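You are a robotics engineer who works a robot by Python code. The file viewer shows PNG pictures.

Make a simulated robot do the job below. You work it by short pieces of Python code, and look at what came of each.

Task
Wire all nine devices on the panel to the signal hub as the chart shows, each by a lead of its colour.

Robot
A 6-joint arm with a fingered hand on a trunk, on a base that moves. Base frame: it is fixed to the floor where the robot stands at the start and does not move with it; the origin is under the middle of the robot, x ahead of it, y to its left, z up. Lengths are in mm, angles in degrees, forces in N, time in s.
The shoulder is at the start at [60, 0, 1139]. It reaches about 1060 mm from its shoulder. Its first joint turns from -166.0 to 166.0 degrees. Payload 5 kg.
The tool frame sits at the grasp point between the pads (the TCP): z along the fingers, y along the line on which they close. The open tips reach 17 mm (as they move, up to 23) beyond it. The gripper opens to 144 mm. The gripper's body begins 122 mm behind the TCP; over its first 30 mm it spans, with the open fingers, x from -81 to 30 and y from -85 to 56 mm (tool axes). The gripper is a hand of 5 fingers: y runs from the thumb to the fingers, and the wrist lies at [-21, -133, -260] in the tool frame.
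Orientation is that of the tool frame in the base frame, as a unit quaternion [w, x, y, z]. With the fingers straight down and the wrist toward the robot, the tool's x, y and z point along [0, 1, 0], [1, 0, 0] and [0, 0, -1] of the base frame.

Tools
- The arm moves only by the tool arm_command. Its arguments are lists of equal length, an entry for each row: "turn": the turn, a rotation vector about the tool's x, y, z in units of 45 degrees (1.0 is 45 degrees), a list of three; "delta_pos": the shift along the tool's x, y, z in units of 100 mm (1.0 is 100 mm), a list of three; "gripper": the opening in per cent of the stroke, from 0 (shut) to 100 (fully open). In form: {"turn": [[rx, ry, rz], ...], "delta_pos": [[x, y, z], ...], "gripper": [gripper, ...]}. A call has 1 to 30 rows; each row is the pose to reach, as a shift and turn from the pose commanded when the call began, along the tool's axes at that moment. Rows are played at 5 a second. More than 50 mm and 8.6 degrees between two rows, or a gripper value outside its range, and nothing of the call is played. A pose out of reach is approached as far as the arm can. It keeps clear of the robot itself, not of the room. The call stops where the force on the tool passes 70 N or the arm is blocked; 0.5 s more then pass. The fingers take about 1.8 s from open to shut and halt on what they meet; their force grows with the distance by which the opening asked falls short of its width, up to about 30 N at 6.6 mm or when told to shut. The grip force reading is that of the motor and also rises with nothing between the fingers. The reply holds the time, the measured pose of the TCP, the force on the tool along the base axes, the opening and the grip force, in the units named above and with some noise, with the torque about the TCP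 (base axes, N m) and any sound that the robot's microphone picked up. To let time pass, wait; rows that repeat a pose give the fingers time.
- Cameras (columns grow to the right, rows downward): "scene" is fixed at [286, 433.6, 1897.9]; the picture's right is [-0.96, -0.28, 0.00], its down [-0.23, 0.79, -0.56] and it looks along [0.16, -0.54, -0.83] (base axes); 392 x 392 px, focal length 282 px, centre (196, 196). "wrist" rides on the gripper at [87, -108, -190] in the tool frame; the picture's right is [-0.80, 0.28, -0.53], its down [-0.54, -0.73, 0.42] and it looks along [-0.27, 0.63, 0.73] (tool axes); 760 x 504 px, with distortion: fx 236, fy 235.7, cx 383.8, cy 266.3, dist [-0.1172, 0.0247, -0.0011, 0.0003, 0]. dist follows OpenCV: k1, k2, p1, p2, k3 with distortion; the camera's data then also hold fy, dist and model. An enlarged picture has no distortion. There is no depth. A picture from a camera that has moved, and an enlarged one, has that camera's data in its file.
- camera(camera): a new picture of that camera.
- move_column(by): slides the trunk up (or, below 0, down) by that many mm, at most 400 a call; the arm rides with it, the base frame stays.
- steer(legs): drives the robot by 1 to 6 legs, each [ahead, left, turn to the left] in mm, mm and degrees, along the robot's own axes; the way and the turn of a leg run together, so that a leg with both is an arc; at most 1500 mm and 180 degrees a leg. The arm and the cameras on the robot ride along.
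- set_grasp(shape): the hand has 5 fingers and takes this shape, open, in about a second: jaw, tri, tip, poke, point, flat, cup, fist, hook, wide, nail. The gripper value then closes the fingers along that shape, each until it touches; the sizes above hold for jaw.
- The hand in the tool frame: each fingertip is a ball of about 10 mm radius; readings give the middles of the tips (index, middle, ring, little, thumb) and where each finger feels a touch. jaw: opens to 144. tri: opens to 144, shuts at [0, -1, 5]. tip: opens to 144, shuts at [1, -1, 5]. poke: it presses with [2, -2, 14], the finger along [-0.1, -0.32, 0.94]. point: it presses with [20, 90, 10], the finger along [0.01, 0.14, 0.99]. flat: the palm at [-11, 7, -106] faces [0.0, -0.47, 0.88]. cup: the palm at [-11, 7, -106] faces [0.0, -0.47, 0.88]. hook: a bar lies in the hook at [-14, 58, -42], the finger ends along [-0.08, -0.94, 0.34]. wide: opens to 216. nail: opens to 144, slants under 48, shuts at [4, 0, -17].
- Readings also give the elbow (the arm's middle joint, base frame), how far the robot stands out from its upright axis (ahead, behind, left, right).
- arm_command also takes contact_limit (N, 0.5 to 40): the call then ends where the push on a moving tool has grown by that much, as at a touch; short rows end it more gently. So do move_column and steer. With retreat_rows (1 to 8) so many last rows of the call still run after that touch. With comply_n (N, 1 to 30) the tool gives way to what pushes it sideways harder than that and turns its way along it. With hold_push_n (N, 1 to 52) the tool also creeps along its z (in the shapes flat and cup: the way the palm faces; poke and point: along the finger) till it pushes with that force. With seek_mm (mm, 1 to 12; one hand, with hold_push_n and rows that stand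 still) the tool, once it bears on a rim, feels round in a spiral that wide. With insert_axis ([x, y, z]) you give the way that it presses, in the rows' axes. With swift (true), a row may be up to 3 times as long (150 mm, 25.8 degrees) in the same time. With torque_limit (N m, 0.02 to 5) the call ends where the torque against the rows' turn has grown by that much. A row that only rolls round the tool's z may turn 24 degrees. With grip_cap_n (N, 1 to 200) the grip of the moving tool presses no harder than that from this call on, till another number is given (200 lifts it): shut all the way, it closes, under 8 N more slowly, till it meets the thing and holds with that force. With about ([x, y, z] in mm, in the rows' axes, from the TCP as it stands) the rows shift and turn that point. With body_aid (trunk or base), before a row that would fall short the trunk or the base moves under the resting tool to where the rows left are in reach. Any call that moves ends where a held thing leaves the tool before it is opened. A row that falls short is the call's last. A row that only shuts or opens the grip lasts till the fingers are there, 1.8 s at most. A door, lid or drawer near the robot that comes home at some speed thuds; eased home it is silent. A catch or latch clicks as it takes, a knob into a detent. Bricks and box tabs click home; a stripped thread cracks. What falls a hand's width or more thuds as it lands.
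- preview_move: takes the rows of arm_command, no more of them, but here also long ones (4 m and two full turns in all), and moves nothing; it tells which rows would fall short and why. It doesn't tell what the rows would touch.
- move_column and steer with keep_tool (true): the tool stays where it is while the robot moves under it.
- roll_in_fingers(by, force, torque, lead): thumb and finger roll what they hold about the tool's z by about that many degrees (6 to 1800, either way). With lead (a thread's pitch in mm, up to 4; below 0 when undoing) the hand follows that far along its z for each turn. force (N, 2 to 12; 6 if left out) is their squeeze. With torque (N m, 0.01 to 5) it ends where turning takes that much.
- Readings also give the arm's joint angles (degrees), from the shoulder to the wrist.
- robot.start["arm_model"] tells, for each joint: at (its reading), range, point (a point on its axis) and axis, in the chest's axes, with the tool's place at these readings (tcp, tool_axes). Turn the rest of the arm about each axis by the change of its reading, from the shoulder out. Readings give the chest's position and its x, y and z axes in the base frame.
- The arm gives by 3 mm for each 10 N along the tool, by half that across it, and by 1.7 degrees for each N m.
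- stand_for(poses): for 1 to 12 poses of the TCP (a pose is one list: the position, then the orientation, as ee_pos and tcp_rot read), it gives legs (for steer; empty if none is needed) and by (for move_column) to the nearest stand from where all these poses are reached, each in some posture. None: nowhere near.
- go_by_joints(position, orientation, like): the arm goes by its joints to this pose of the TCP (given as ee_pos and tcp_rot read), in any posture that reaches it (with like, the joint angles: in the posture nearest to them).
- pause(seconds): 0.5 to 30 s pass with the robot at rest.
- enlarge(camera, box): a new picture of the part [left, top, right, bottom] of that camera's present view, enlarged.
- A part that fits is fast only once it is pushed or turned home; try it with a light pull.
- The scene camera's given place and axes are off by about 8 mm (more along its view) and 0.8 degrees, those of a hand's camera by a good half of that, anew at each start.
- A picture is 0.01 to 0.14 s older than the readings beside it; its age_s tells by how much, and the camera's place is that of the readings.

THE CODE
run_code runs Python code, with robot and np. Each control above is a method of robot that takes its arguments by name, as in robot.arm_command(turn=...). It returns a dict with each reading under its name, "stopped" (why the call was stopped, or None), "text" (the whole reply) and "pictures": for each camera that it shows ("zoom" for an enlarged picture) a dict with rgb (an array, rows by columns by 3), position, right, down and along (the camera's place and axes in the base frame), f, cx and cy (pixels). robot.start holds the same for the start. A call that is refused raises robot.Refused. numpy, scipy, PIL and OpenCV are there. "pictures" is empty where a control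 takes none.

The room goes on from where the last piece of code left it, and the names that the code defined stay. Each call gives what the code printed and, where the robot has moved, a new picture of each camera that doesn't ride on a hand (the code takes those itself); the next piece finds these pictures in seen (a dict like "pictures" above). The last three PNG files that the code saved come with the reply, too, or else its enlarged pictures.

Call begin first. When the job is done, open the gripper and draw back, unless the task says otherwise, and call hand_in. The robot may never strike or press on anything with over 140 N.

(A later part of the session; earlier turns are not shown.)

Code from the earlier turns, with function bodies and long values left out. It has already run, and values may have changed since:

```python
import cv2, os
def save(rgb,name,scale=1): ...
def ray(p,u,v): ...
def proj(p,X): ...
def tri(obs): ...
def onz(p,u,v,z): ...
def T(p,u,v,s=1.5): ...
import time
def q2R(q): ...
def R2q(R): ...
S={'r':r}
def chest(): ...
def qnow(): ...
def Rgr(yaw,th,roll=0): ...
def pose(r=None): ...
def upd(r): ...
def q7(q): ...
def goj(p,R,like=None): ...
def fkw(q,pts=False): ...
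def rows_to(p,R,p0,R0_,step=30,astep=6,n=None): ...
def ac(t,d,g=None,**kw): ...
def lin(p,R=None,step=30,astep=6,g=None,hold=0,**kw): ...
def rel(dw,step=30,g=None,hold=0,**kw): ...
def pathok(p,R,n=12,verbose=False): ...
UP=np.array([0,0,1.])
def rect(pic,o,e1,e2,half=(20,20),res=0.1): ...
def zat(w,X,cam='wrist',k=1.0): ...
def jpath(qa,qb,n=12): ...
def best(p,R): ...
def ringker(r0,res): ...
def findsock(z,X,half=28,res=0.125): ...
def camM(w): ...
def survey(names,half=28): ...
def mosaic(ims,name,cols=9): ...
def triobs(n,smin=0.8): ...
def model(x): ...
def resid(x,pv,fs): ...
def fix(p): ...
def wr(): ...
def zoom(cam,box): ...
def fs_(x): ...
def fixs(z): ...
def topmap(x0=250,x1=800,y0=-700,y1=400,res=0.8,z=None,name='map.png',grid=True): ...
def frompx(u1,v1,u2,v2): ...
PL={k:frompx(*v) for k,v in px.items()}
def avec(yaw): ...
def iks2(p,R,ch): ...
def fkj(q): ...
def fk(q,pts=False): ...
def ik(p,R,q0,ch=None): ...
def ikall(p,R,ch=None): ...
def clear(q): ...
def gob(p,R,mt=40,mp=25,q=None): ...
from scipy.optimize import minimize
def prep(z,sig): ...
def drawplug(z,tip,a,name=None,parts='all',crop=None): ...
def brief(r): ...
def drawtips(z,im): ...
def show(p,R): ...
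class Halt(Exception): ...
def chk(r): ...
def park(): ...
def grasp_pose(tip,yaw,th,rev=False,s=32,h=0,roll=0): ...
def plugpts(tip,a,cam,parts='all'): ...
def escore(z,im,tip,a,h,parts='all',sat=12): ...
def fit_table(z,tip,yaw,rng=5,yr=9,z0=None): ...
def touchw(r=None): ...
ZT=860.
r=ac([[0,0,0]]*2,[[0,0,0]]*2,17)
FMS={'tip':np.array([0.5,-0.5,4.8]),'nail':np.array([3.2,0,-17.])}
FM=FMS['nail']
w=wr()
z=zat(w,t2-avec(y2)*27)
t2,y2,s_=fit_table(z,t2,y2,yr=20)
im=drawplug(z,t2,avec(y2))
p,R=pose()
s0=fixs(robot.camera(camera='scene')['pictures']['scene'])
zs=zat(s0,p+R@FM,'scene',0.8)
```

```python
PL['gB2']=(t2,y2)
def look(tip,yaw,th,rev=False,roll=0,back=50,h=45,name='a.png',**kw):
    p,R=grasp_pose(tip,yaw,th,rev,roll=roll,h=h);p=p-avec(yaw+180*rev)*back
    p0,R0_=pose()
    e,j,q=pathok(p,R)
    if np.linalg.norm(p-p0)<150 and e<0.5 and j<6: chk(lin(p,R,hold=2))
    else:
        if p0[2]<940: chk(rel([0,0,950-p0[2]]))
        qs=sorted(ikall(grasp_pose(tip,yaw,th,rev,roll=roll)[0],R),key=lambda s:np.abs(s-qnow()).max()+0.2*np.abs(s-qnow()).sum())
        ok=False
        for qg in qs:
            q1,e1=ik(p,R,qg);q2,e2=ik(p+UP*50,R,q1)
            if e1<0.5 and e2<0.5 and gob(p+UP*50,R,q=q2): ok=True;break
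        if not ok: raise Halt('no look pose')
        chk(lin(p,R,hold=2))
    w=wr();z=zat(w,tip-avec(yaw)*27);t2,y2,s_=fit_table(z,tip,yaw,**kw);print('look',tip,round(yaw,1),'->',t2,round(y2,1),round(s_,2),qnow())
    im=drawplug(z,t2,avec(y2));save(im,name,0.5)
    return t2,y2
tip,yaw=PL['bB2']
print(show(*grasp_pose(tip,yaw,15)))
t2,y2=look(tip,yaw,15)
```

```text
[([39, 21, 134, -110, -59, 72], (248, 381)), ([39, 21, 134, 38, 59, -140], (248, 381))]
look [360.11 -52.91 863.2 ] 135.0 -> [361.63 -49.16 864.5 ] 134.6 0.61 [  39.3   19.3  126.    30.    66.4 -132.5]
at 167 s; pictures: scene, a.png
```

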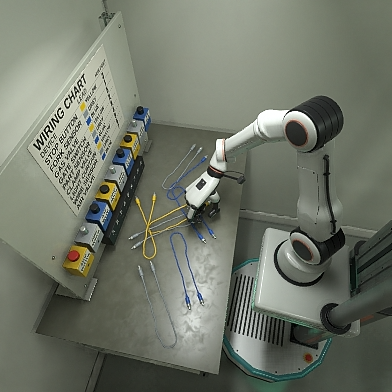

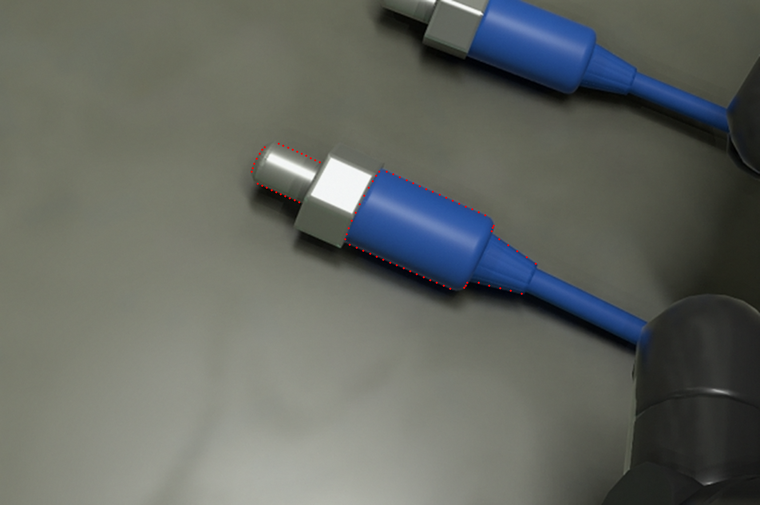

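```python
p,R=grasp_pose(t2,y2,15)
chk(lin(p+UP*32,R,hold=1));r=chk(lin(p+UP*14,R,step=8,hold=2));print(r['ee_pos'],p)
r=lin(p-UP*3,R,step=1.2,contact_limit=4);brief(r);print(touchw())
r=rel([0,0,-1],step=1.5,hold=2);brief(r);print(touchw())
w=wr();z=zat(w,t2-avec(y2)*27);im=drawplug(z,t2,avec(y2));drawtips(z,im);save(im,'a.png',0.7)
p,R=pose();s0=fixs(robot.camera(camera='scene')['pictures']['scene']);zs=zat(s0,p+R@FM,'scene',0.7);save(zs['rgb'],'b.png',2)
```

```text
[383.3, -74.3, 867.6] [383.19 -71.   853.75]
STOPPED: stopped in row 8: the force on the tool changed by as much as was asked; the commanded pose now lies on the row's line, as far along as the tool got
{'ee_pos': [383.6, -72.6, 863.0], 'contact_force': [-0.8, 0.3, 1.5], 'mean force': None, 'gripper_width': 24.1, 'gripper_force': 0.0, 'touch': [[-2.5, 46.4, -24.4], None, None, None, None]} tips [2.8, 23.1, -15.1] [2.6, -23.7, -17.9] []
[[422.8, -46.4, 886.1], None]
{'ee_pos': [383.4, -73.0, 862.6], 'contact_force': [1.0, 0.3, 3.5], 'mean force': [-0.06, 0.39, 2.98], 'gripper_width': 25.0, 'gripper_force': 0.1, 'touch': [[-2.5, 45.8, -20.5], None, None, None, None]} tips [3.1, 21.1, -15.9] [2.6, -23.7, -17.9] []
[[421.4, -46.5, 882.0], None]
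at 173 s; pictures: scene, a.png, b.png
```

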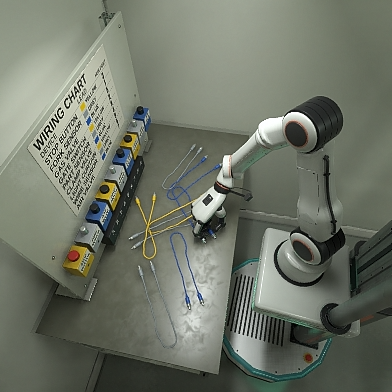

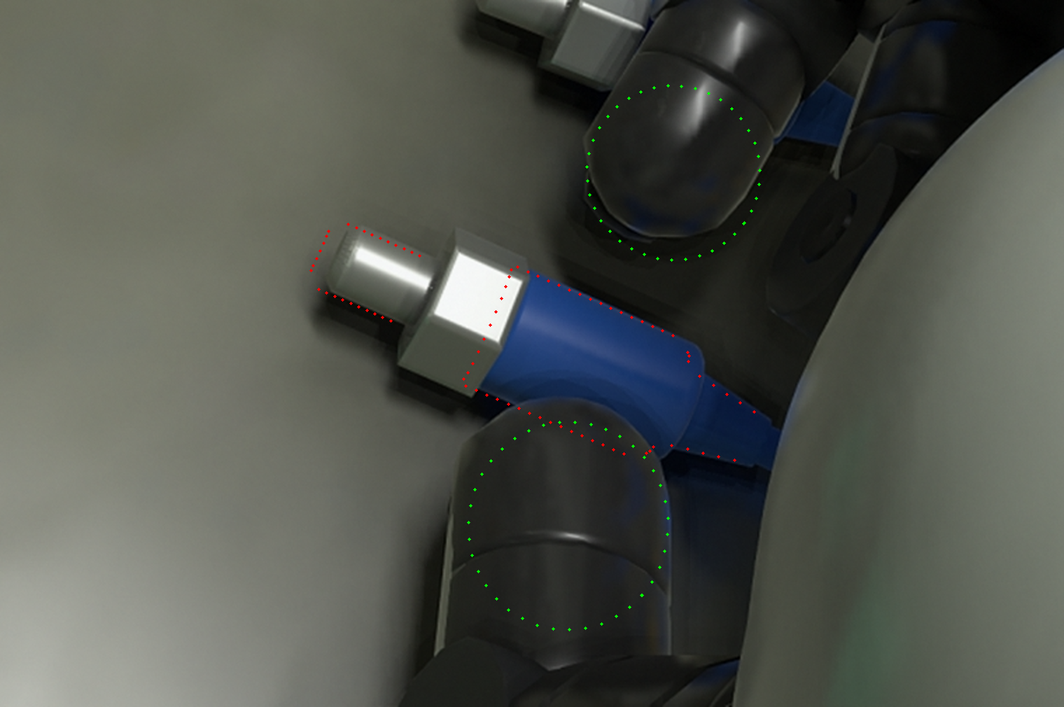

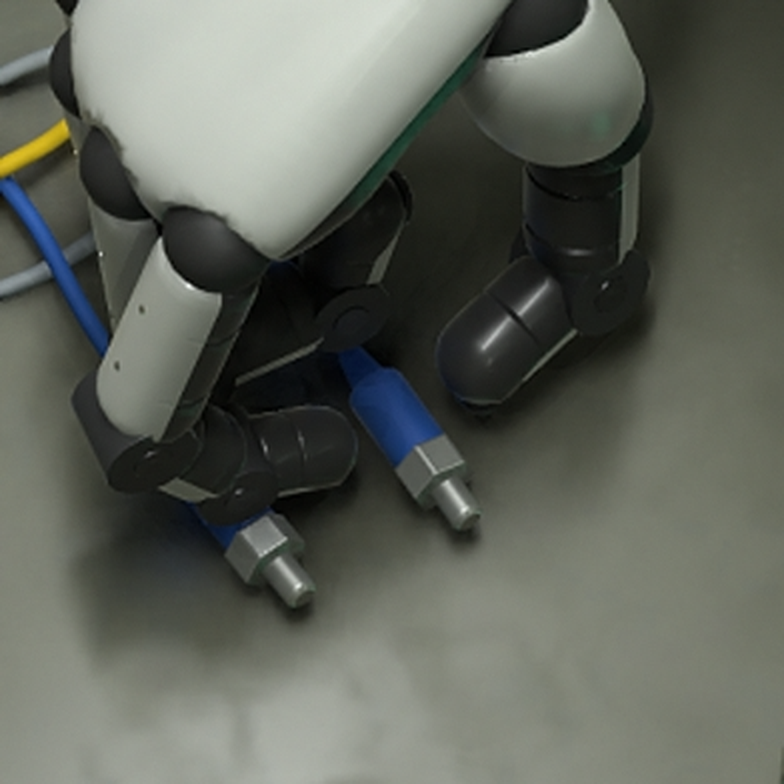

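```python
def grip(g,n=2,**kw): return ac([[0,0,0]]*n,[[0,0,0]]*n,g,**kw)
def shape(s,g=17):
    global FM
    upd(robot.set_grasp(shape=s));FM=FMS[s];S['shape']=s;return grip(g)
chk(rel([0,0,70],step=20));shape('tip')
p,R=grasp_pose(t2,y2,15,roll=3)
chk(lin(p+UP*25,R,hold=1));r=chk(lin(p+UP*7,R,step=5,hold=1,contact_limit=4));brief(r)
side=avec(y2-90)
# open while shifting toward the index side, so the thumb stays put
p0,R0_=pose();t,d=rows_to(p0+side*16,R0_,p0,R0_,n=8)
r=ac(t,d,list(np.linspace(19,39,8)));brief(r)
r=rel(-side*10,step=10);chk(rel([0,0,70],step=20));shape('nail')
t2,y2=look(t2,y2,15,yr=12)
w=wr();z=zat(w,t2,k=2);save(z['rgb'],'b.png')
```

```text
{'ee_pos': [384.0, -71.0, 881.4], 'contact_force': [-1.3, 0.2, 0.4], 'mean force': None, 'gripper_width': 24.6, 'gripper_force': 0.0, 'touch': None} tips [0.8, 21.1, 5.6] [-0.4, -24.5, 4.5] []
{'ee_pos': [396.2, -60.9, 882.1], 'contact_force': [0.1, 0.7, 0.1], 'mean force': None, 'gripper_width': 55.9, 'gripper_force': 0.1, 'touch': None} tips [0.0, 38.3, 5.7] [0.3, -38.8, 3.7] []
look [361.63 -49.16 864.5 ] 134.6 -> [362.36 -49.6  864.5 ] 134.8 0.61 [  39.2   18.9  126.3   30.2   66.2 -132.3]
at 188 s; pictures: scene, a.png, b.png
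```

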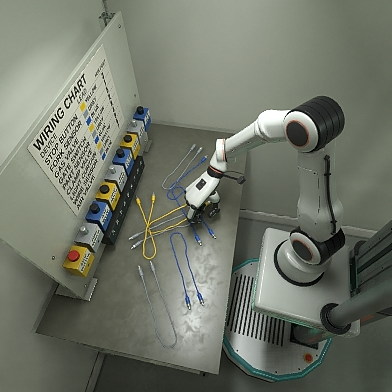

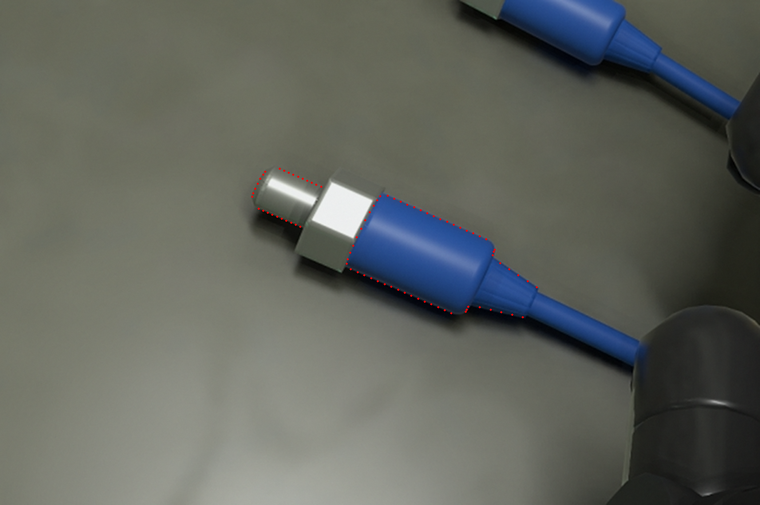

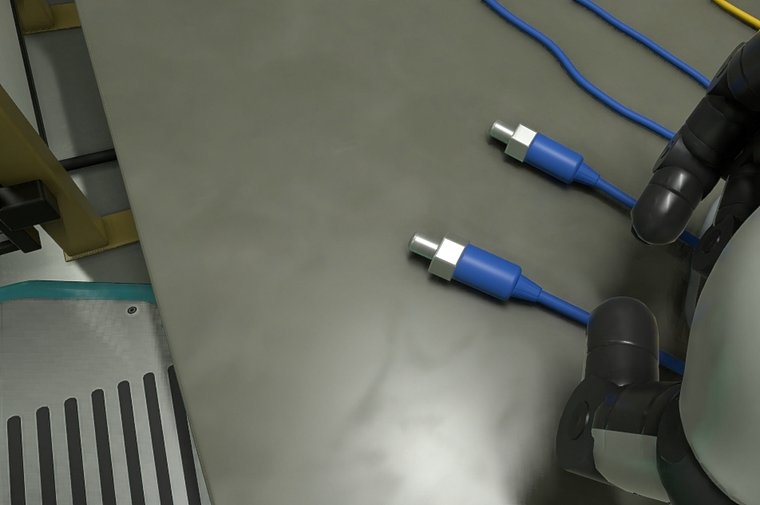

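```python
p,R=grasp_pose(t2,y2,15)
chk(lin(p+UP*32,R,hold=1));r=chk(lin(p+UP*14,R,step=8,hold=2));print(r['ee_pos'],p)
r=lin(p-UP*3,R,step=1.2,contact_limit=4);brief(r);print(touchw())
r=rel([0,0,-1],step=1.5,hold=2);brief(r);print(touchw())
def shots(name='a.png',tip=None,a=None):
    p,R=pose();w=wr();z=zat(w,p+R@(FM+np.array([8,0,8])));im=cv2.resize(z['rgb'],None,fx=2,fy=2,interpolation=cv2.INTER_CUBIC) if tip is None else drawplug(z,tip,a)
    s0=fixs(robot.camera(camera='scene')['pictures']['scene']);zs=zat(s0,p+R@FM,'scene',0.6)
    save(np.hstack([cv2.resize(im,(900,598),interpolation=cv2.INTER_AREA),cv2.resize(zs['rgb'],(598,598),interpolation=cv2.INTER_CUBIC)]),name);return z
shots('a.png')
r=grip(0,5,grip_cap_n=5,hold_push_n=3);brief(r);print(touchw());shots('b.png')
```

```text
[384.0, -70.9, 867.8] [383.98 -71.39 853.75]
STOPPED: stopped in row 15: the force on the tool changed by as much as was asked; the commanded pose now lies on the row's line, as far along as the tool got
{'ee_pos': [385.3, -70.0, 853.8], 'contact_force': [0.2, 0.0, 1.2], 'mean force': None, 'gripper_width': 23.8, 'gripper_force': 0.0, 'touch': [[-2.2, 15.2, -6.9], None, None, None, None]} tips [3.2, 22.3, -15.4] [2.3, -23.7, -18.4] []
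[[398.9, -62.1, 859.9], None]
{'ee_pos': [385.1, -70.2, 853.5], 'contact_force': [0.7, 1.2, 3.8], 'mean force': [0.4, 0.39, 3.83], 'gripper_width': 24.1, 'gripper_force': 0.1, 'touch': [[-3.5, 14.7, -7.5], None, None, None, [-2.0, -15.5, -7.1]]} tips [3.2, 22.3, -15.4] [2.3, -23.7, -18.4] []
[[399.3, -63.7, 859.9], [376.7, -83.8, 859.8]]
{'ee_pos': [384.4, -72.1, 854.6], 'contact_force': [-0.7, -0.5, 1.8], 'mean force': [-0.12, -0.06, 2.59], 'gripper_width': 9.2, 'gripper_force': 4.9, 'touch': [[3.3, 6.4, -13.6], None, None, None, [2.1, -10.1, -13.3]]} tips [4.2, 12.9, -16.1] [3.2, -18.4, -17.8] []
[[389.2, -67.9, 868.6], [378.2, -80.2, 868.0]]
at 196 s; pictures: scene, a.png, b.png
```

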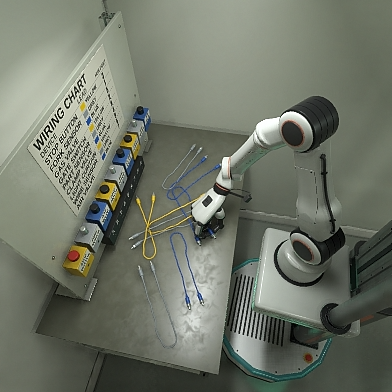

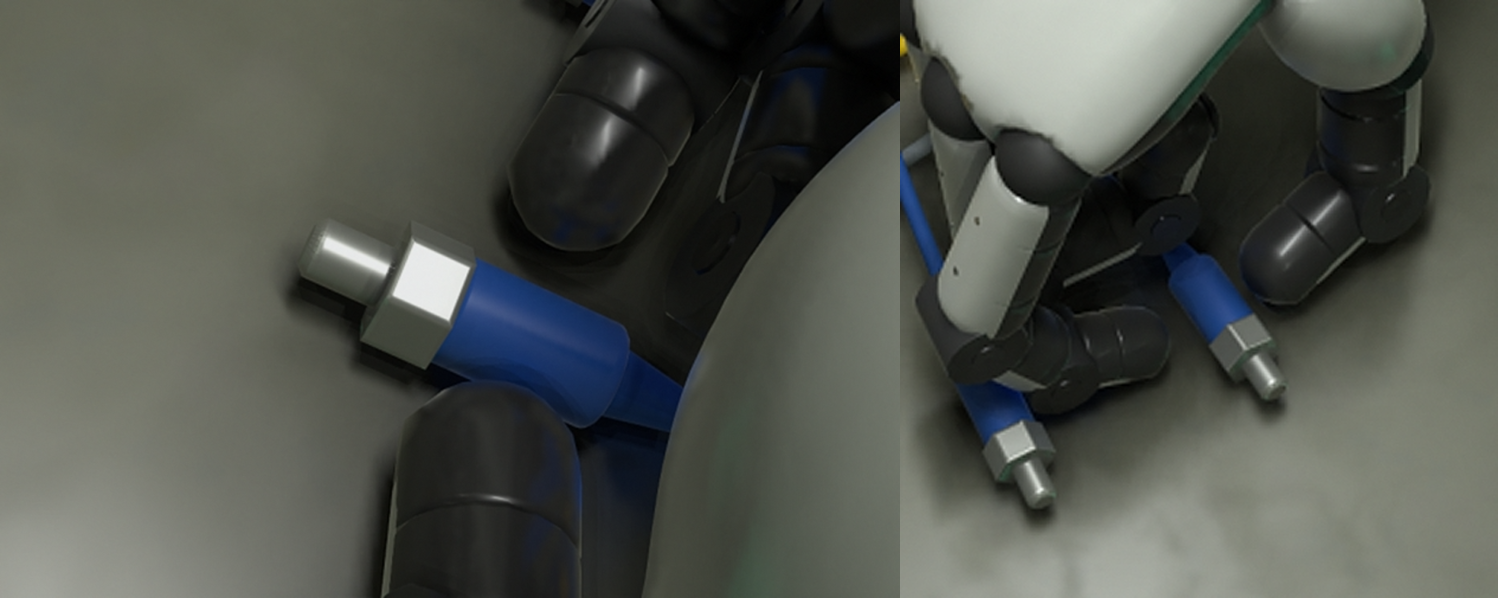

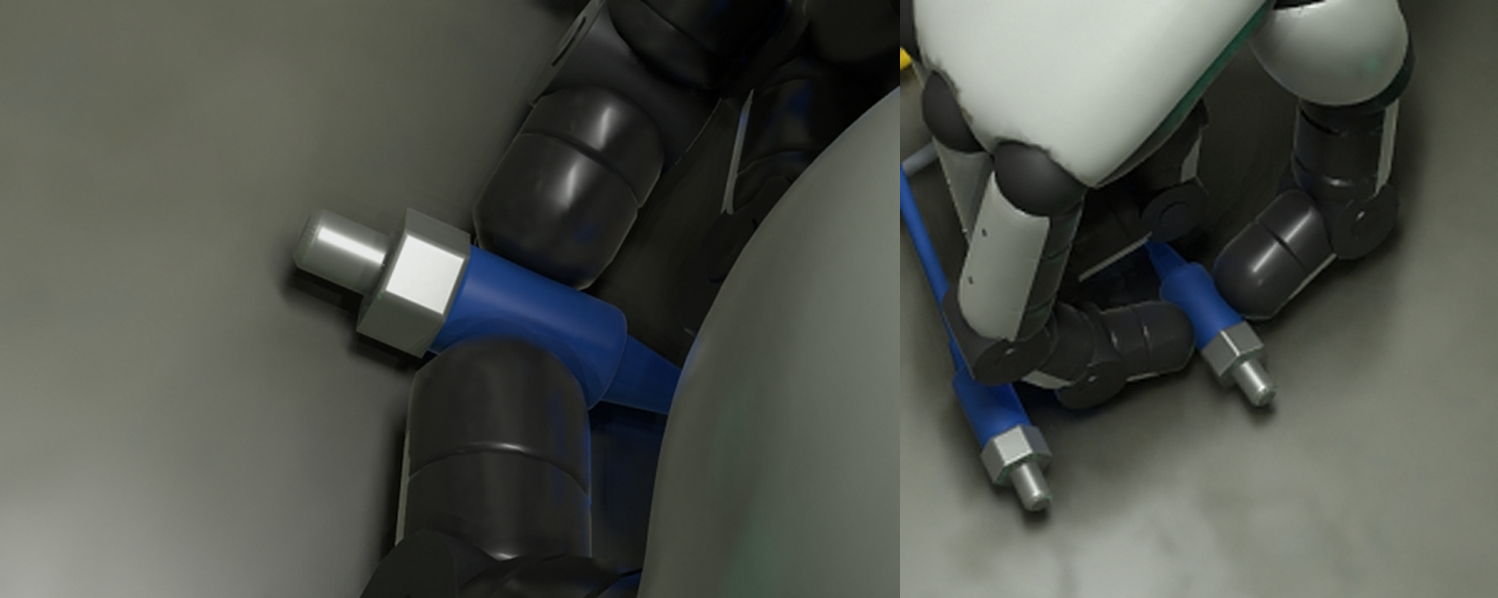

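```python
r=rel([0,0,10],step=3,hold=2);brief(r)
for cap in (5,10,15,22,30):
    r=grip(0,10,grip_cap_n=cap);print(cap);brief(r)
    if r['stopped'] or r.get('touch') is None: break
shots('a.png')
```

```text
{'ee_pos': [385.2, -72.0, 863.7], 'contact_force': [-0.7, 0.6, -0.9], 'mean force': [0.21, 0.17, -0.05], 'gripper_width': 9.0, 'gripper_force': 2.8, 'touch': [[3.7, 6.3, -14.3], None, None, None, [3.1, -7.8, -15.1]]} tips [4.2, 13.2, -16.6] [3.2, -18.4, -17.8] []
5
{'ee_pos': [385.2, -72.0, 863.6], 'contact_force': [-0.5, 0.1, -0.5], 'mean force': [0.11, -0.2, -0.21], 'gripper_width': 9.0, 'gripper_force': 3.3, 'touch': [[4.1, 5.8, -13.8], None, None, None, [2.8, -8.4, -15.2]]} tips [4.2, 13.2, -16.6] [3.2, -18.4, -17.8] []
10
{'ee_pos': [385.2, -72.0, 863.6], 'contact_force': [0.2, -0.2, -1.1], 'mean force': [-0.06, 0.01, -0.18], 'gripper_width': 9.0, 'gripper_force': 4.5, 'touch': [[4.4, 6.7, -13.8], None, None, None, [3.5, -8.4, -14.6]]} tips [5.2, 14.5, -16.3] [2.8, -17.3, -18.1] []
15
{'ee_pos': [385.2, -72.0, 863.6], 'contact_force': [1.1, -0.5, 0.5], 'mean force': [0.09, 0.07, -0.2], 'gripper_width': 8.5, 'gripper_force': 7.2, 'touch': [[4.0, 5.9, -14.6], None, None, None, [3.3, -7.6, -15.0]]} tips [5.1, 13.3, -15.8] [2.8, -17.3, -18.1] []
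22
{'ee_pos': [385.2, -72.0, 863.6], 'contact_force': [0.5, 1.4, 0.3], 'mean force': [-0.14, -0.12, -0.35], 'gripper_width': 7.5, 'gripper_force': 9.9, 'touch': [[3.6, 5.8, -14.1], None, None, None, [3.8, -8.0, -15.1]]} tips [5.1, 13.3, -15.8] [3.4, -15.4, -18.9] []
30
{'ee_pos': [385.2, -71.9, 863.6], 'contact_force': [0.3, -0.1, -0.5], 'mean force': [0.01, 0.05, -0.25], 'gripper_width': 6.9, 'gripper_force': 13.2, 'touch': [[3.9, 5.9, -13.9], None, None, None, [2.2, -7.9, -14.8]]} tips [5.1, 13.3, -15.8] [3.4, -15.4, -18.9] []
at 208 s; pictures: scene, a.png
```

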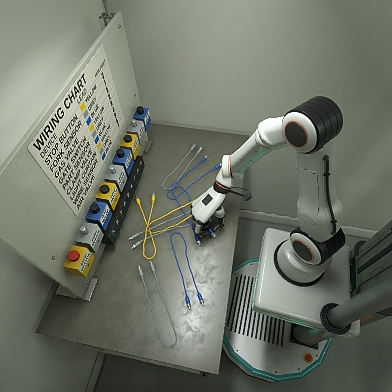

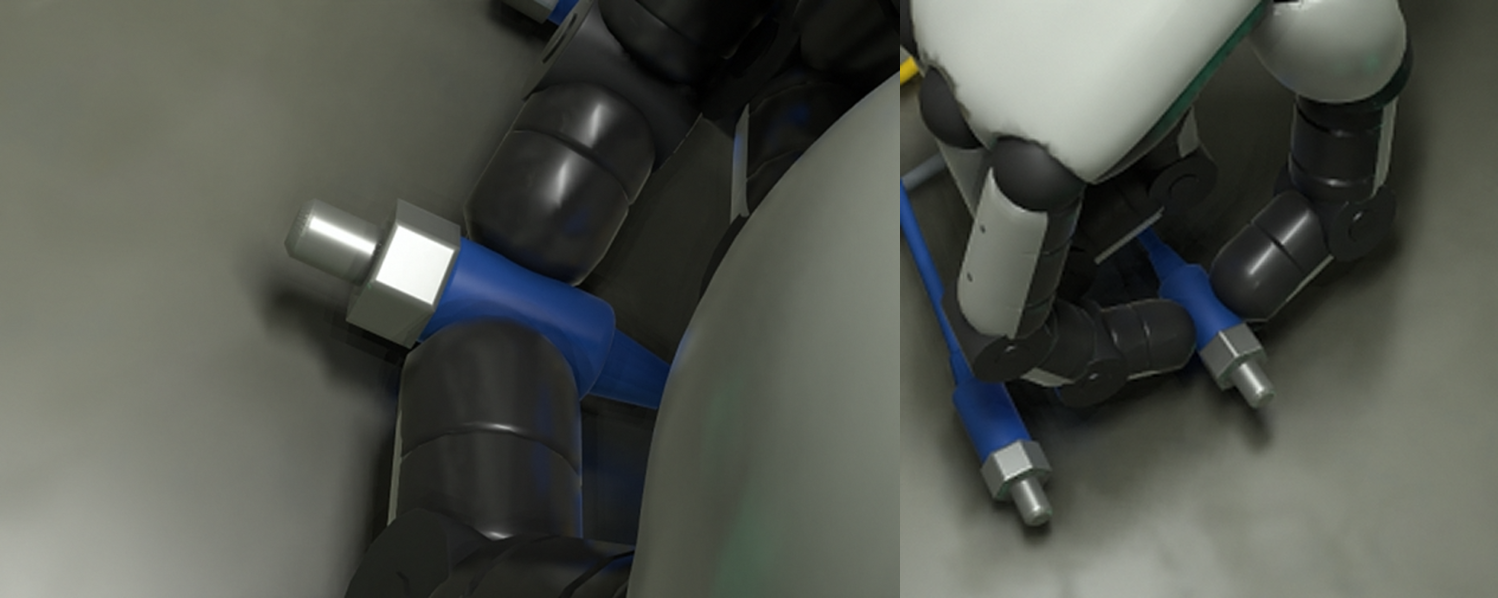

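```python
def adir(yaw,pit): 
    y=np.radians(yaw);t=np.radians(pit);return np.array([np.cos(y)*np.cos(t),np.sin(y)*np.cos(t),np.sin(t)])
def pinchpt(n=3):
    T_=[]
    for i in range(n):
        r=upd(robot.pause(seconds=0.5));t=r.get('touch')
        if t and t[0] is not None and t[4] is not None: T_.append((np.array(t[0])+np.array(t[4]))/2)
    return np.mean(T_,0) if T_ else None
def fit_hand(z,m,R,yaw,pit0=0,zs=None,s0=32,prng=24,verbose=True,sig=(0.8,0.8)):
    "m: pinch point in the world; x = (s, dy, dz, yaw, pitch)"
    ey=R[:,1];mm=z['f']/np.linalg.norm(m-z['position'])
    def pl(x):
        a=adir(x[3],x[4]);return m+ey*x[1]+np.cross(a,-ey)*x[2]+a*x[0],a
    def perp(pit):   # heading that keeps the axis square to the pinch
        best_=min(np.arange(yaw-30,yaw+30,0.5),key=lambda y:abs(adir(y,pit)@ey));return best_
    im=prep(z,0.2*mm);cand=[]
    for pit in np.arange(pit0-prng,pit0+prng+.1,4):
        y0=perp(pit)
        for dy in (-6,-4,-2,0,2,4,6):
            for s_ in np.arange(s0-6,s0+6.1,1.2):
                for oy in (-2.1,-1.4,-.7,0,.7,1.4,2.1):
                    x=np.array([s_,oy,0,y0+dy,pit]);cand.append((escore(z,im,*pl(x),0.45,'h')-0.0004*dy*dy,tuple(x)))
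    cand.sort(reverse=True);im=prep(z,0.6);res=[]
    def pri(x): return 0.004*((x[1]/1.2)**2+(x[2]/1.2)**2+(np.degrees(pl(x)[1]@ey)/3)**2)
    for cnd in cand[:6]:
        x=np.array(cnd[1])
        for h in (0.35,0.17):
            o=minimize(lambda x:pri(x)-escore(z,im,*pl(x),h,'h'),x,method='Nelder-Mead',options=dict(initial_simplex=x+np.vstack([np.zeros(5),np.diag([.5,.5,.5,1.5,2.5])]),xatol=.03,fatol=2e-4,maxfev=500));x=o.x
        res.append((o.fun,tuple(x)))
    res.sort();fn,x=res[0];tip,a=pl(x)
    if verbose: print('hand fit',np.array(x),'score',round(-fn,2),'skew',round(np.degrees(a@ey),1),'alts',[(round(-f,2),round(q[4],1)) for f,q in res[1:4]])
    return tip,a,np.array(x)
mt=pinchpt(6);p,R=pose();print(mt)
w=wr();z=zat(w,p+R@(mt+np.array([8,0,0])));t0=time.time()
tip,a,x=fit_hand(z,p+R@mt,R,y2);print(time.time()-t0,tip,R.T@(tip-p),R.T@a)
s0=fixs(robot.camera(camera='scene')['pictures']['scene']);zs=zat(s0,tip-a*20,'scene',0.5)
i2=drawplug(zs,tip,a,parts='h')
save(np.hstack([drawplug(z,tip,a,parts='h',crop=392),i2]),'a.png')
```

```text
[  3.38  -1.03 -14.43]
hand fit [ 31.65  -1.47  -0.   133.8   -0.84] score 0.46 skew 0.9 alts [(np.float64(0.46), np.float64(-5.3)), (np.float64(0.45), np.float64(1.8)), (np.float64(0.45), np.float64(-2.2))]
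4.359920263290405 [361.86 -51.17 877.94] [33.82 -2.01 -5.74] [0.96 0.02 0.27]
at 211 s; pictures: scene, a.png
```

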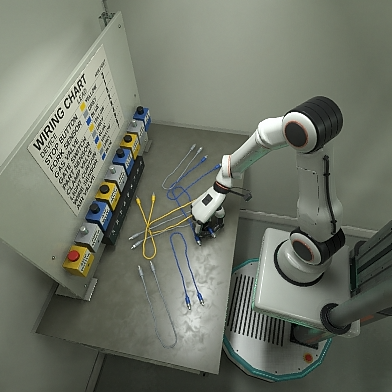

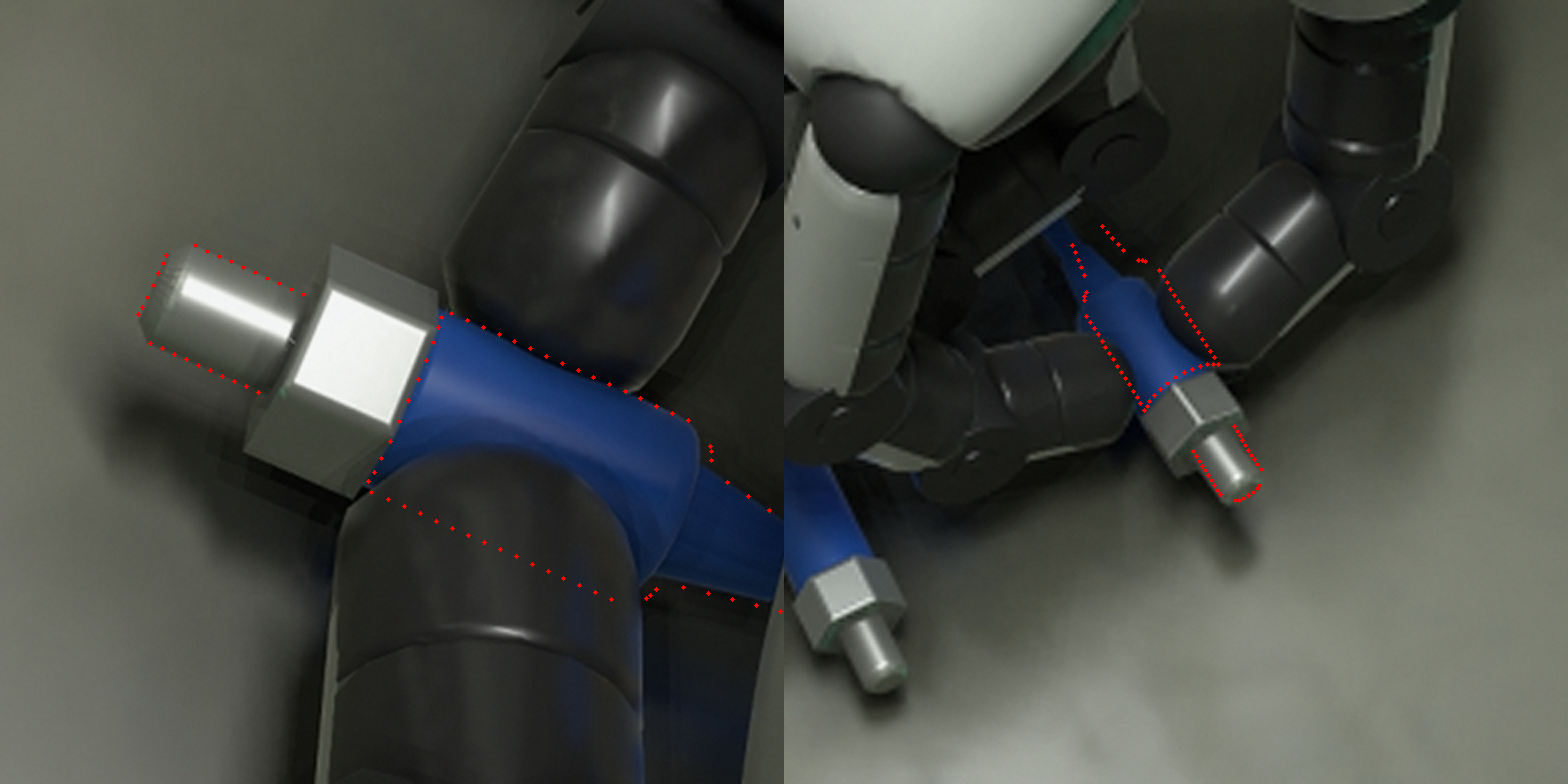

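```python
def fit2(z,zs,m,R,x0,verbose=True):
    ey=R[:,1]
    def pl(x):
        a=adir(x[3],x[4]);return m+ey*x[1]+np.cross(a,-ey)*x[2]+a*x[0],a
    imw=prep(z,0.7);ims=prep(zs,0.7);res=[]
    def sh(t,x): return t+zs['right']*x[5]+zs['down']*x[6]
    for pit in np.arange(-20,31,4):
        # first the wrist view at this pitch
        best_=None
        for dy in (-8,-4,0,4,8):
            for oy in (-2,0,2):
                y=np.array([x0[0],oy,x0[3]+dy+(pit-x0[4])*-0.0])
                for h,im_ in ((0.6,imw),(0.25,imw)):
                    o=minimize(lambda y:-escore(z,im_,*pl([y[0],y[1],0,y[2],pit]),h,'h'),y,method='Nelder-Mead',options=dict(initial_simplex=y+np.vstack([np.zeros(3),np.diag([1,1,2.5])]),xatol=.05,fatol=5e-4));y=o.x
                if best_ is None or o.fun<best_[0]: best_=(o.fun,y)
        y=best_[1];x=np.array([y[0],y[1],0,y[2],pit,0,0]);t,a=pl(x)
        c=max((escore(zs,ims,t+zs['right']*i+zs['down']*j,a,0.4,'h'),i,j) for i in np.arange(-4,4.1,.4) for j in np.arange(-4,4.1,.4))
        x[5:]=c[1:];res.append((best_[0]-c[0],tuple(x)))
        if verbose: print(x,round(-best_[0],3),round(c[0],3))
    x=np.array(min(res)[1]);t,a=pl(x);return t,a,x,sh(t,x)
tip,a,x,ts=fit2(z,zs,p+R@mt,R,x)
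save(np.hstack([drawplug(z,tip,a,parts='h',crop=392),drawplug(zs,ts,a,parts='h')]),'a.png')
```

```text
[ 31.15  -1.98   0.   126.77 -20.     2.8   -2.  ] 0.399 0.361
[ 30.63  -1.09   0.   126.24 -16.     4.    -1.6 ] 0.446 0.375
[ 31.4   -1.5    0.   127.62 -12.    -3.6   -4.  ] 0.459 0.388
[ 31.46  -1.49   0.   129.87  -8.     1.6   -0.8 ] 0.5 0.417
[ 31.9   -1.56   0.   131.87  -4.     0.4   -0.  ] 0.515 0.453
[ 31.71  -1.39   0.   134.49   0.    -0.4    1.2 ] 0.512 0.462
[ 32.48  -1.37   0.   136.74   4.    -1.6    2.  ] 0.481 0.524
[ 32.9   -1.43   0.   138.74   8.    -2.8    3.2 ] 0.456 0.475
[ 31.93  -1.31   0.   141.26  12.    -4.    -4.  ] 0.43 0.364
[ 32.46  -1.53   0.   143.08  16.    -4.    -2.  ] 0.407 0.379
[ 30.92  -1.07   0.   145.71  20.    -3.6   -0.  ] 0.382 0.36
[ 21.95  -2.17   0.   138.86  24.    -1.2    0.8 ] 0.397 0.457
[ 26.28  -0.45   0.   149.74  28.    -4.     0.4 ] 0.409 0.401
at 211 s; pictures: a.png
```

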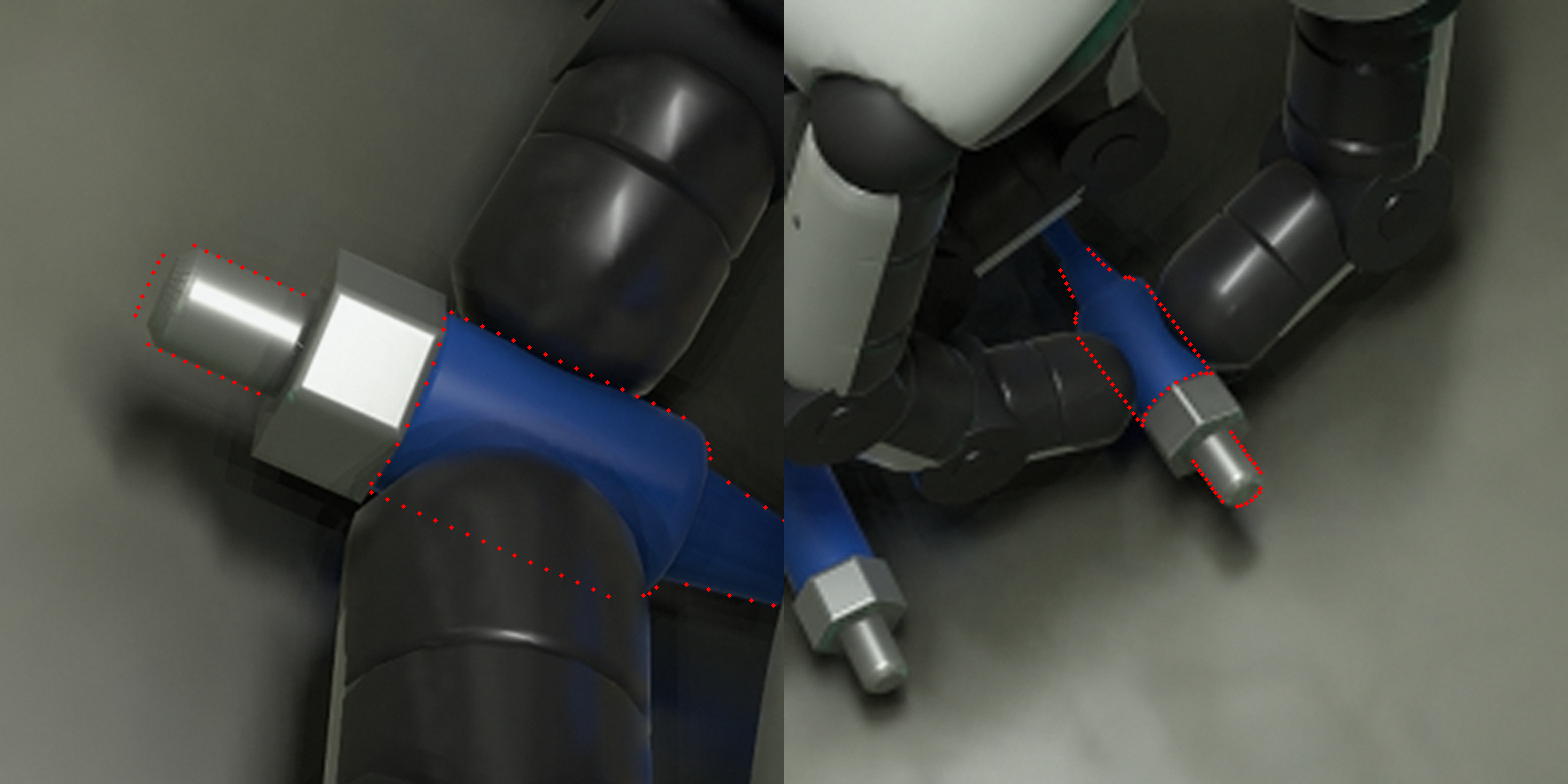

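```python
m=p+R@mt;vr=m-z['position'];vr/=np.linalg.norm(vr);imw=prep(z,0.6)
for pit in (0,4,8):
  out=[]
  for dd in np.arange(-2,12.1,2):
    a0=adir(134.3+0.58*pit,pit);sv=np.cross(a0,vr);sv/=np.linalg.norm(sv);bb=None
    for s0_ in (31.3,32.3):
      y=np.array([s0_,0,134.3+0.58*pit])
      t_=tip-a*x[0]-m;y[1]=t_@sv
      f=lambda y:-escore(z,imw,m+vr*dd+sv*y[1]+adir(y[2],pit)*y[0],adir(y[2],pit),h,'h')
      for h in (0.3,0.15):
        o=minimize(f,y,method='Nelder-Mead',options=dict(initial_simplex=y+np.vstack([np.zeros(3),np.diag([.5,.5,1])]),xatol=.02,fatol=1e-4));y=o.x
      if bb is None or o.fun<bb[0]: bb=(o.fun,y)
    out.append((dd,round(-bb[0],3),R.T@(vr*dd+sv*bb[1][1])))
  print(pit,[(o[0],o[1]) for o in out],max(out,key=lambda o:o[1]))
```

```text
0 [(np.float64(-2.0), np.float64(0.408)), (np.float64(0.0), np.float64(0.433)), (np.float64(2.0), np.float64(0.465)), (np.float64(4.0), np.float64(0.452)), (np.float64(6.0), np.float64(0.434)), (np.float64(8.0), np.float64(0.382)), (np.float64(10.0), np.float64(0.352)), (np.float64(12.0), np.float64(0.388))] (np.float64(2.0), np.float64(0.465), array([-0.87, -0.08,  2.15]))
4 [(np.float64(-2.0), np.float64(0.382)), (np.float64(0.0), np.float64(0.398)), (np.float64(2.0), np.float64(0.423)), (np.float64(4.0), np.float64(0.427)), (np.float64(6.0), np.float64(0.436)), (np.float64(8.0), np.float64(0.416)), (np.float64(10.0), np.float64(0.387)), (np.float64(12.0), np.float64(0.348))] (np.float64(6.0), np.float64(0.436), array([-2.32,  1.88,  5.32]))
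8 [(np.float64(-2.0), np.float64(0.356)), (np.float64(0.0), np.float64(0.365)), (np.float64(2.0), np.float64(0.399)), (np.float64(4.0), np.float64(0.407)), (np.float64(6.0), np.float64(0.366)), (np.float64(8.0), np.float64(0.382)), (np.float64(10.0), np.float64(0.393)), (np.float64(12.0), np.float64(0.373))] (np.float64(4.0), np.float64(0.407), array([-1.6 ,  0.89,  3.74]))
at 211 s; pictures: none, as the robot has not moved
```

```python
DEL=np.array([-1.4,0.6,3.3]);ZP=863.6
r=rel([0,0,-12],step=1.5,contact_limit=3);brief(r)
r=grip(17);brief(r);chk(rel([0,0,40],step=10))
t2,y2=look(t2,y2,28,yr=12)
def descend(tip,yaw,th,rev=False,roll=0,s=32):
    p,R=grasp_pose(tip,yaw,th,rev,s=s,roll=roll)
    chk(lin(p+UP*32,R,hold=1));r=lin(p+UP*12,R,step=8,hold=1,contact_limit=5)
    if not r['stopped']:
        p1,_=pose();r=lin(p-UP*4,R,step=1.5,contact_limit=4)
    p1,R1=pose();print('tips above table',round((p1+R1@FM)[2]-ZT,1),'xy err',(p1-p)[:2],'touch',r.get('touch'),touchw(),r['contact_force'])
    return r
r=descend(t2,y2,28);r=rel([0,0,-1],step=1.5,hold=2);brief(r);print(touchw());shots('b.png')
```

```text
STOPPED: stopped in row 8: the force on the tool changed by as much as was asked; the commanded pose now lies on the row's line, as far along as the tool got
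{'ee_pos': [384.4, -71.2, 854.3], 'contact_force': [0.1, 0.1, 1.7], 'mean force': None, 'gripper_width': 6.8, 'gripper_force': 16.6, 'touch': [[3.9, 6.7, -13.6], None, None, None, [2.5, -8.0, -14.9]]} tips [5.3, 12.7, -16.3] [3.3, -15.6, -17.8] []
{'ee_pos': [384.1, -71.2, 854.0], 'contact_force': [-0.7, 0.1, 0.0], 'mean force': [0.23, 0.17, 1.51], 'gripper_width': 26.9, 'gripper_force': 8.9, 'touch': None} tips [4.6, 21.7, -17.4] [2.5, -22.7, -18.8] []
look [362.36 -49.6  864.5 ] 134.8 -> [361.56 -49.09 863.6 ] 135.5 0.6 [  39.5   28.1  117.1   21.6   78.7 -126.7]
STOPPED: stopped in row 9: the force on the tool changed by as much as was asked; the commanded pose now lies on the row's line, as far along as the tool got
tips above table 11.8 xy err [-0.32  0.4 ] touch [[-2.9, 15.8, -7.5], None, None, None, [-2.6, -19.1, -5.9]] [[395.8, -60.4, 860.6], [370.7, -84.7, 859.3]] [-0.3, 0.4, 1.4]
{'ee_pos': [381.8, -66.6, 855.4], 'contact_force': [1.0, -0.6, 1.8], 'mean force': [-0.34, -0.25, 1.95], 'gripper_width': 24.9, 'gripper_force': 0.0, 'touch': [[-3.5, 16.7, -6.8], None, None, None, [-2.6, -19.5, -7.9]]} tips [4.0, 23.4, -15.8] [3.0, -23.7, -18.1] []
[[398.0, -59.0, 859.8], [372.5, -84.8, 861.1]]
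at 223 s; pictures: scene, a.png, b.png
```

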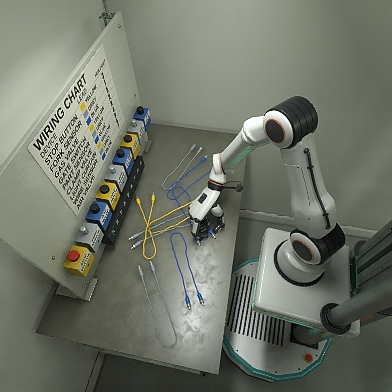

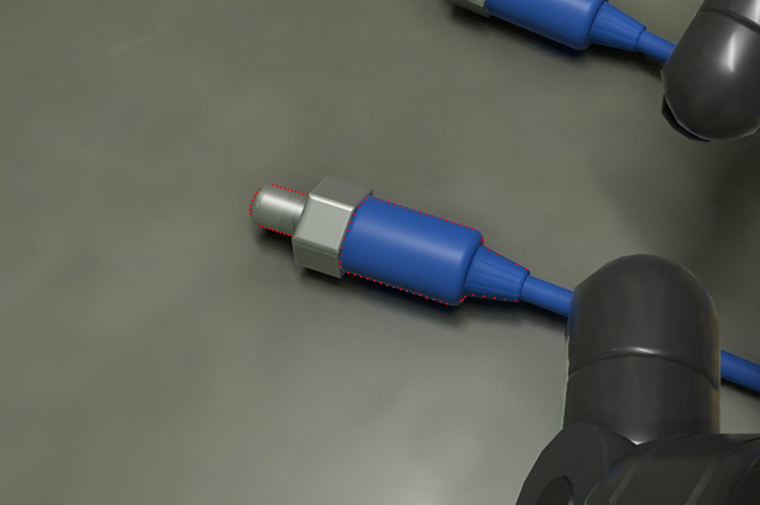

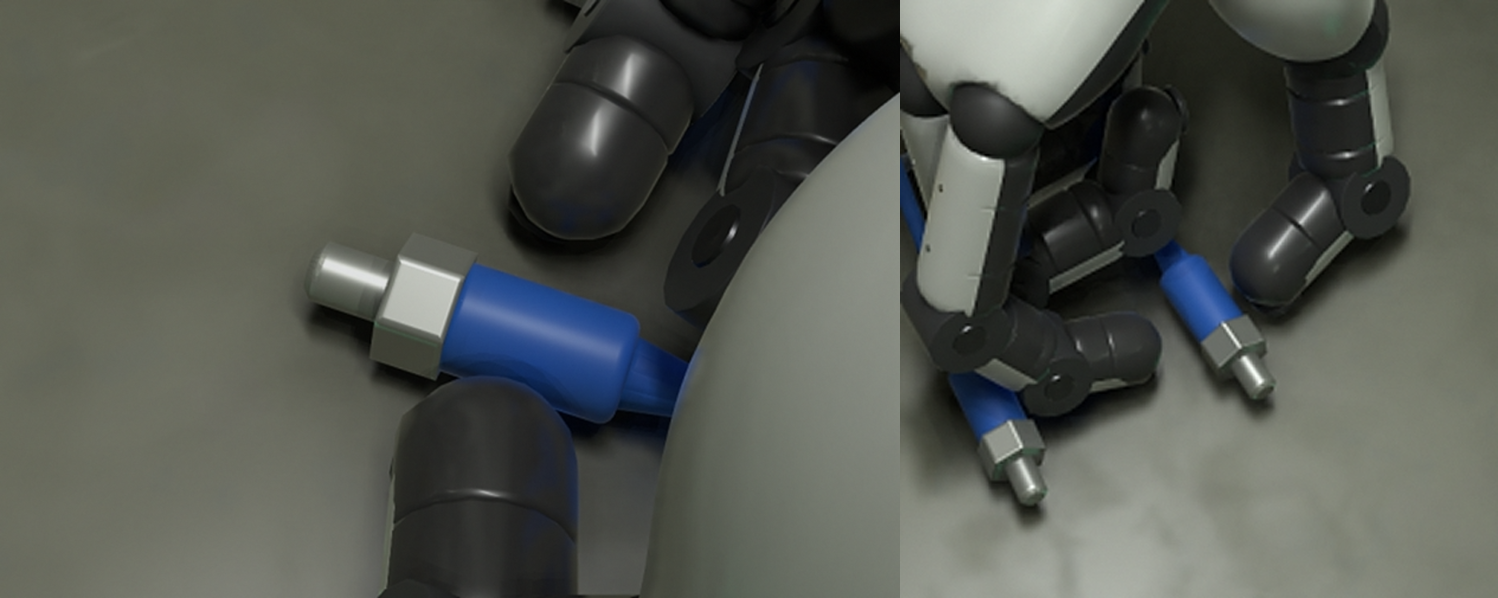

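```python
r=grip(0,5,grip_cap_n=6,hold_push_n=3);brief(r)
r=grip(0,8,grip_cap_n=20);brief(r)
r=rel([0,0,10],step=3,hold=2);brief(r)
r=grip(0,10,grip_cap_n=30);brief(r)
shots('a.png')
for d in ([20,0,15],[0,25,0],[-20,0,0],[0,-25,-15]):
    r=chk(rel(d,step=15))
r=upd(robot.pause(seconds=8));brief(r)
mt=pinchpt(4);p,R=pose();print(mt)
w=wr();z=zat(w,p+R@(mt+np.array([8,0,0])))
tip,a,x=fit_hand(z,p+R@(mt+DEL),R,y2)
s0=fixs(robot.camera(camera='scene')['pictures']['scene']);zs=zat(s0,tip-a*20,'scene',0.5)
tip,a,x,ts=fit2(z,zs,p+R@(mt+DEL),R,x)
save(np.hstack([drawplug(z,tip,a,parts='h',crop=392),drawplug(zs,ts,a,parts='h')]),'b.png')
```

```text
{'ee_pos': [380.6, -67.6, 853.3], 'contact_force': [0.5, -1.0, 2.5], 'mean force': [-0.4, -0.69, 2.4], 'gripper_width': 9.8, 'gripper_force': 5.9, 'touch': [[4.5, 5.3, -15.0], None, None, None, [0.0, -12.8, -12.4]]} tips [4.9, 13.1, -16.1] [4.4, -17.2, -18.0] []
{'ee_pos': [380.6, -67.5, 853.5], 'contact_force': [-0.7, -0.9, 4.3], 'mean force': [-0.38, -0.55, 3.4], 'gripper_width': 6.5, 'gripper_force': 20.2, 'touch': [[3.6, 6.9, -13.3], None, None, None, [3.5, -8.9, -12.9]]} tips [4.4, 11.9, -15.8] [4.3, -16.3, -18.2] []
{'ee_pos': [381.7, -66.2, 864.1], 'contact_force': [0.5, 0.0, -0.4], 'mean force': [-0.1, -0.38, 0.3], 'gripper_width': 7.1, 'gripper_force': 8.5, 'touch': [[4.9, 6.7, -13.7], None, None, None, [4.1, -8.2, -13.6]]} tips [4.5, 13.3, -16.5] [4.3, -16.3, -18.2] []
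{'ee_pos': [381.8, -66.1, 864.0], 'contact_force': [0.1, -0.4, -0.7], 'mean force': [0.07, 0.02, -0.26], 'gripper_width': 6.8, 'gripper_force': 13.8, 'touch': [[4.2, 6.2, -13.3], None, None, None, [3.7, -8.4, -14.4]]} tips [4.5, 13.3, -16.5] [4.3, -16.3, -18.2] []
{'ee_pos': [382.3, -66.6, 862.5], 'contact_force': [0.4, -1.0, 0.0], 'mean force': [-0.02, 0.1, -0.24], 'gripper_width': 6.8, 'gripper_force': 13.7, 'touch': [[3.7, 6.2, -14.2], None, None, None, [4.1, -8.2, -13.4]]} tips [4.5, 13.3, -16.5] [4.3, -16.3, -18.2] []
[  4.12  -1.22 -14.06]
hand fit [ 28.04   0.28   0.33 131.38  -2.18] score 0.4 skew 4.0 alts [(np.float64(0.38), np.float64(-6.2)), (np.float64(0.38), np.float64(-5.9)), (np.float64(0.38), np.float64(-5.3))]
[ 27.97  -0.18   0.   125.54 -20.     4.    -4.  ] 0.415 0.335
[ 28.16  -0.24   0.   127.76 -16.     4.    -4.  ] 0.421 0.407
[ 28.41  -0.26   0.   129.88 -12.     2.8   -4.  ] 0.45 0.442
[ 28.42  -0.29   0.   131.69  -8.     2.4   -3.2 ] 0.46 0.439
[ 28.41   0.52   0.   130.53  -4.     3.2   -3.6 ] 0.491 0.444
[ 28.78   0.47   0.   132.51   0.     2.    -2.8 ] 0.494 0.461
[ 28.72   0.52   0.   134.71   4.     1.6   -1.6 ] 0.488 0.541
[ 28.87   0.52   0.   136.94   8.     0.8   -0.4 ] 0.478 0.525
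[ 28.7    0.53   0.   139.12  12.    -0.     0.8 ] 0.448 0.444
[ 28.55   0.51   0.   141.39  16.    -2.4    4.  ] 0.427 0.419
[ 27.81   0.64   0.   144.12  20.    -0.4    4.  ] 0.417 0.392
[ 28.07   0.73   0.   144.7   24.     0.8   -1.6 ] 0.372 0.369
[ 29.56   1.78   0.   139.73  28.    -0.8    4.  ] 0.272 0.41
at 243 s; pictures: scene, a.png, b.png
```

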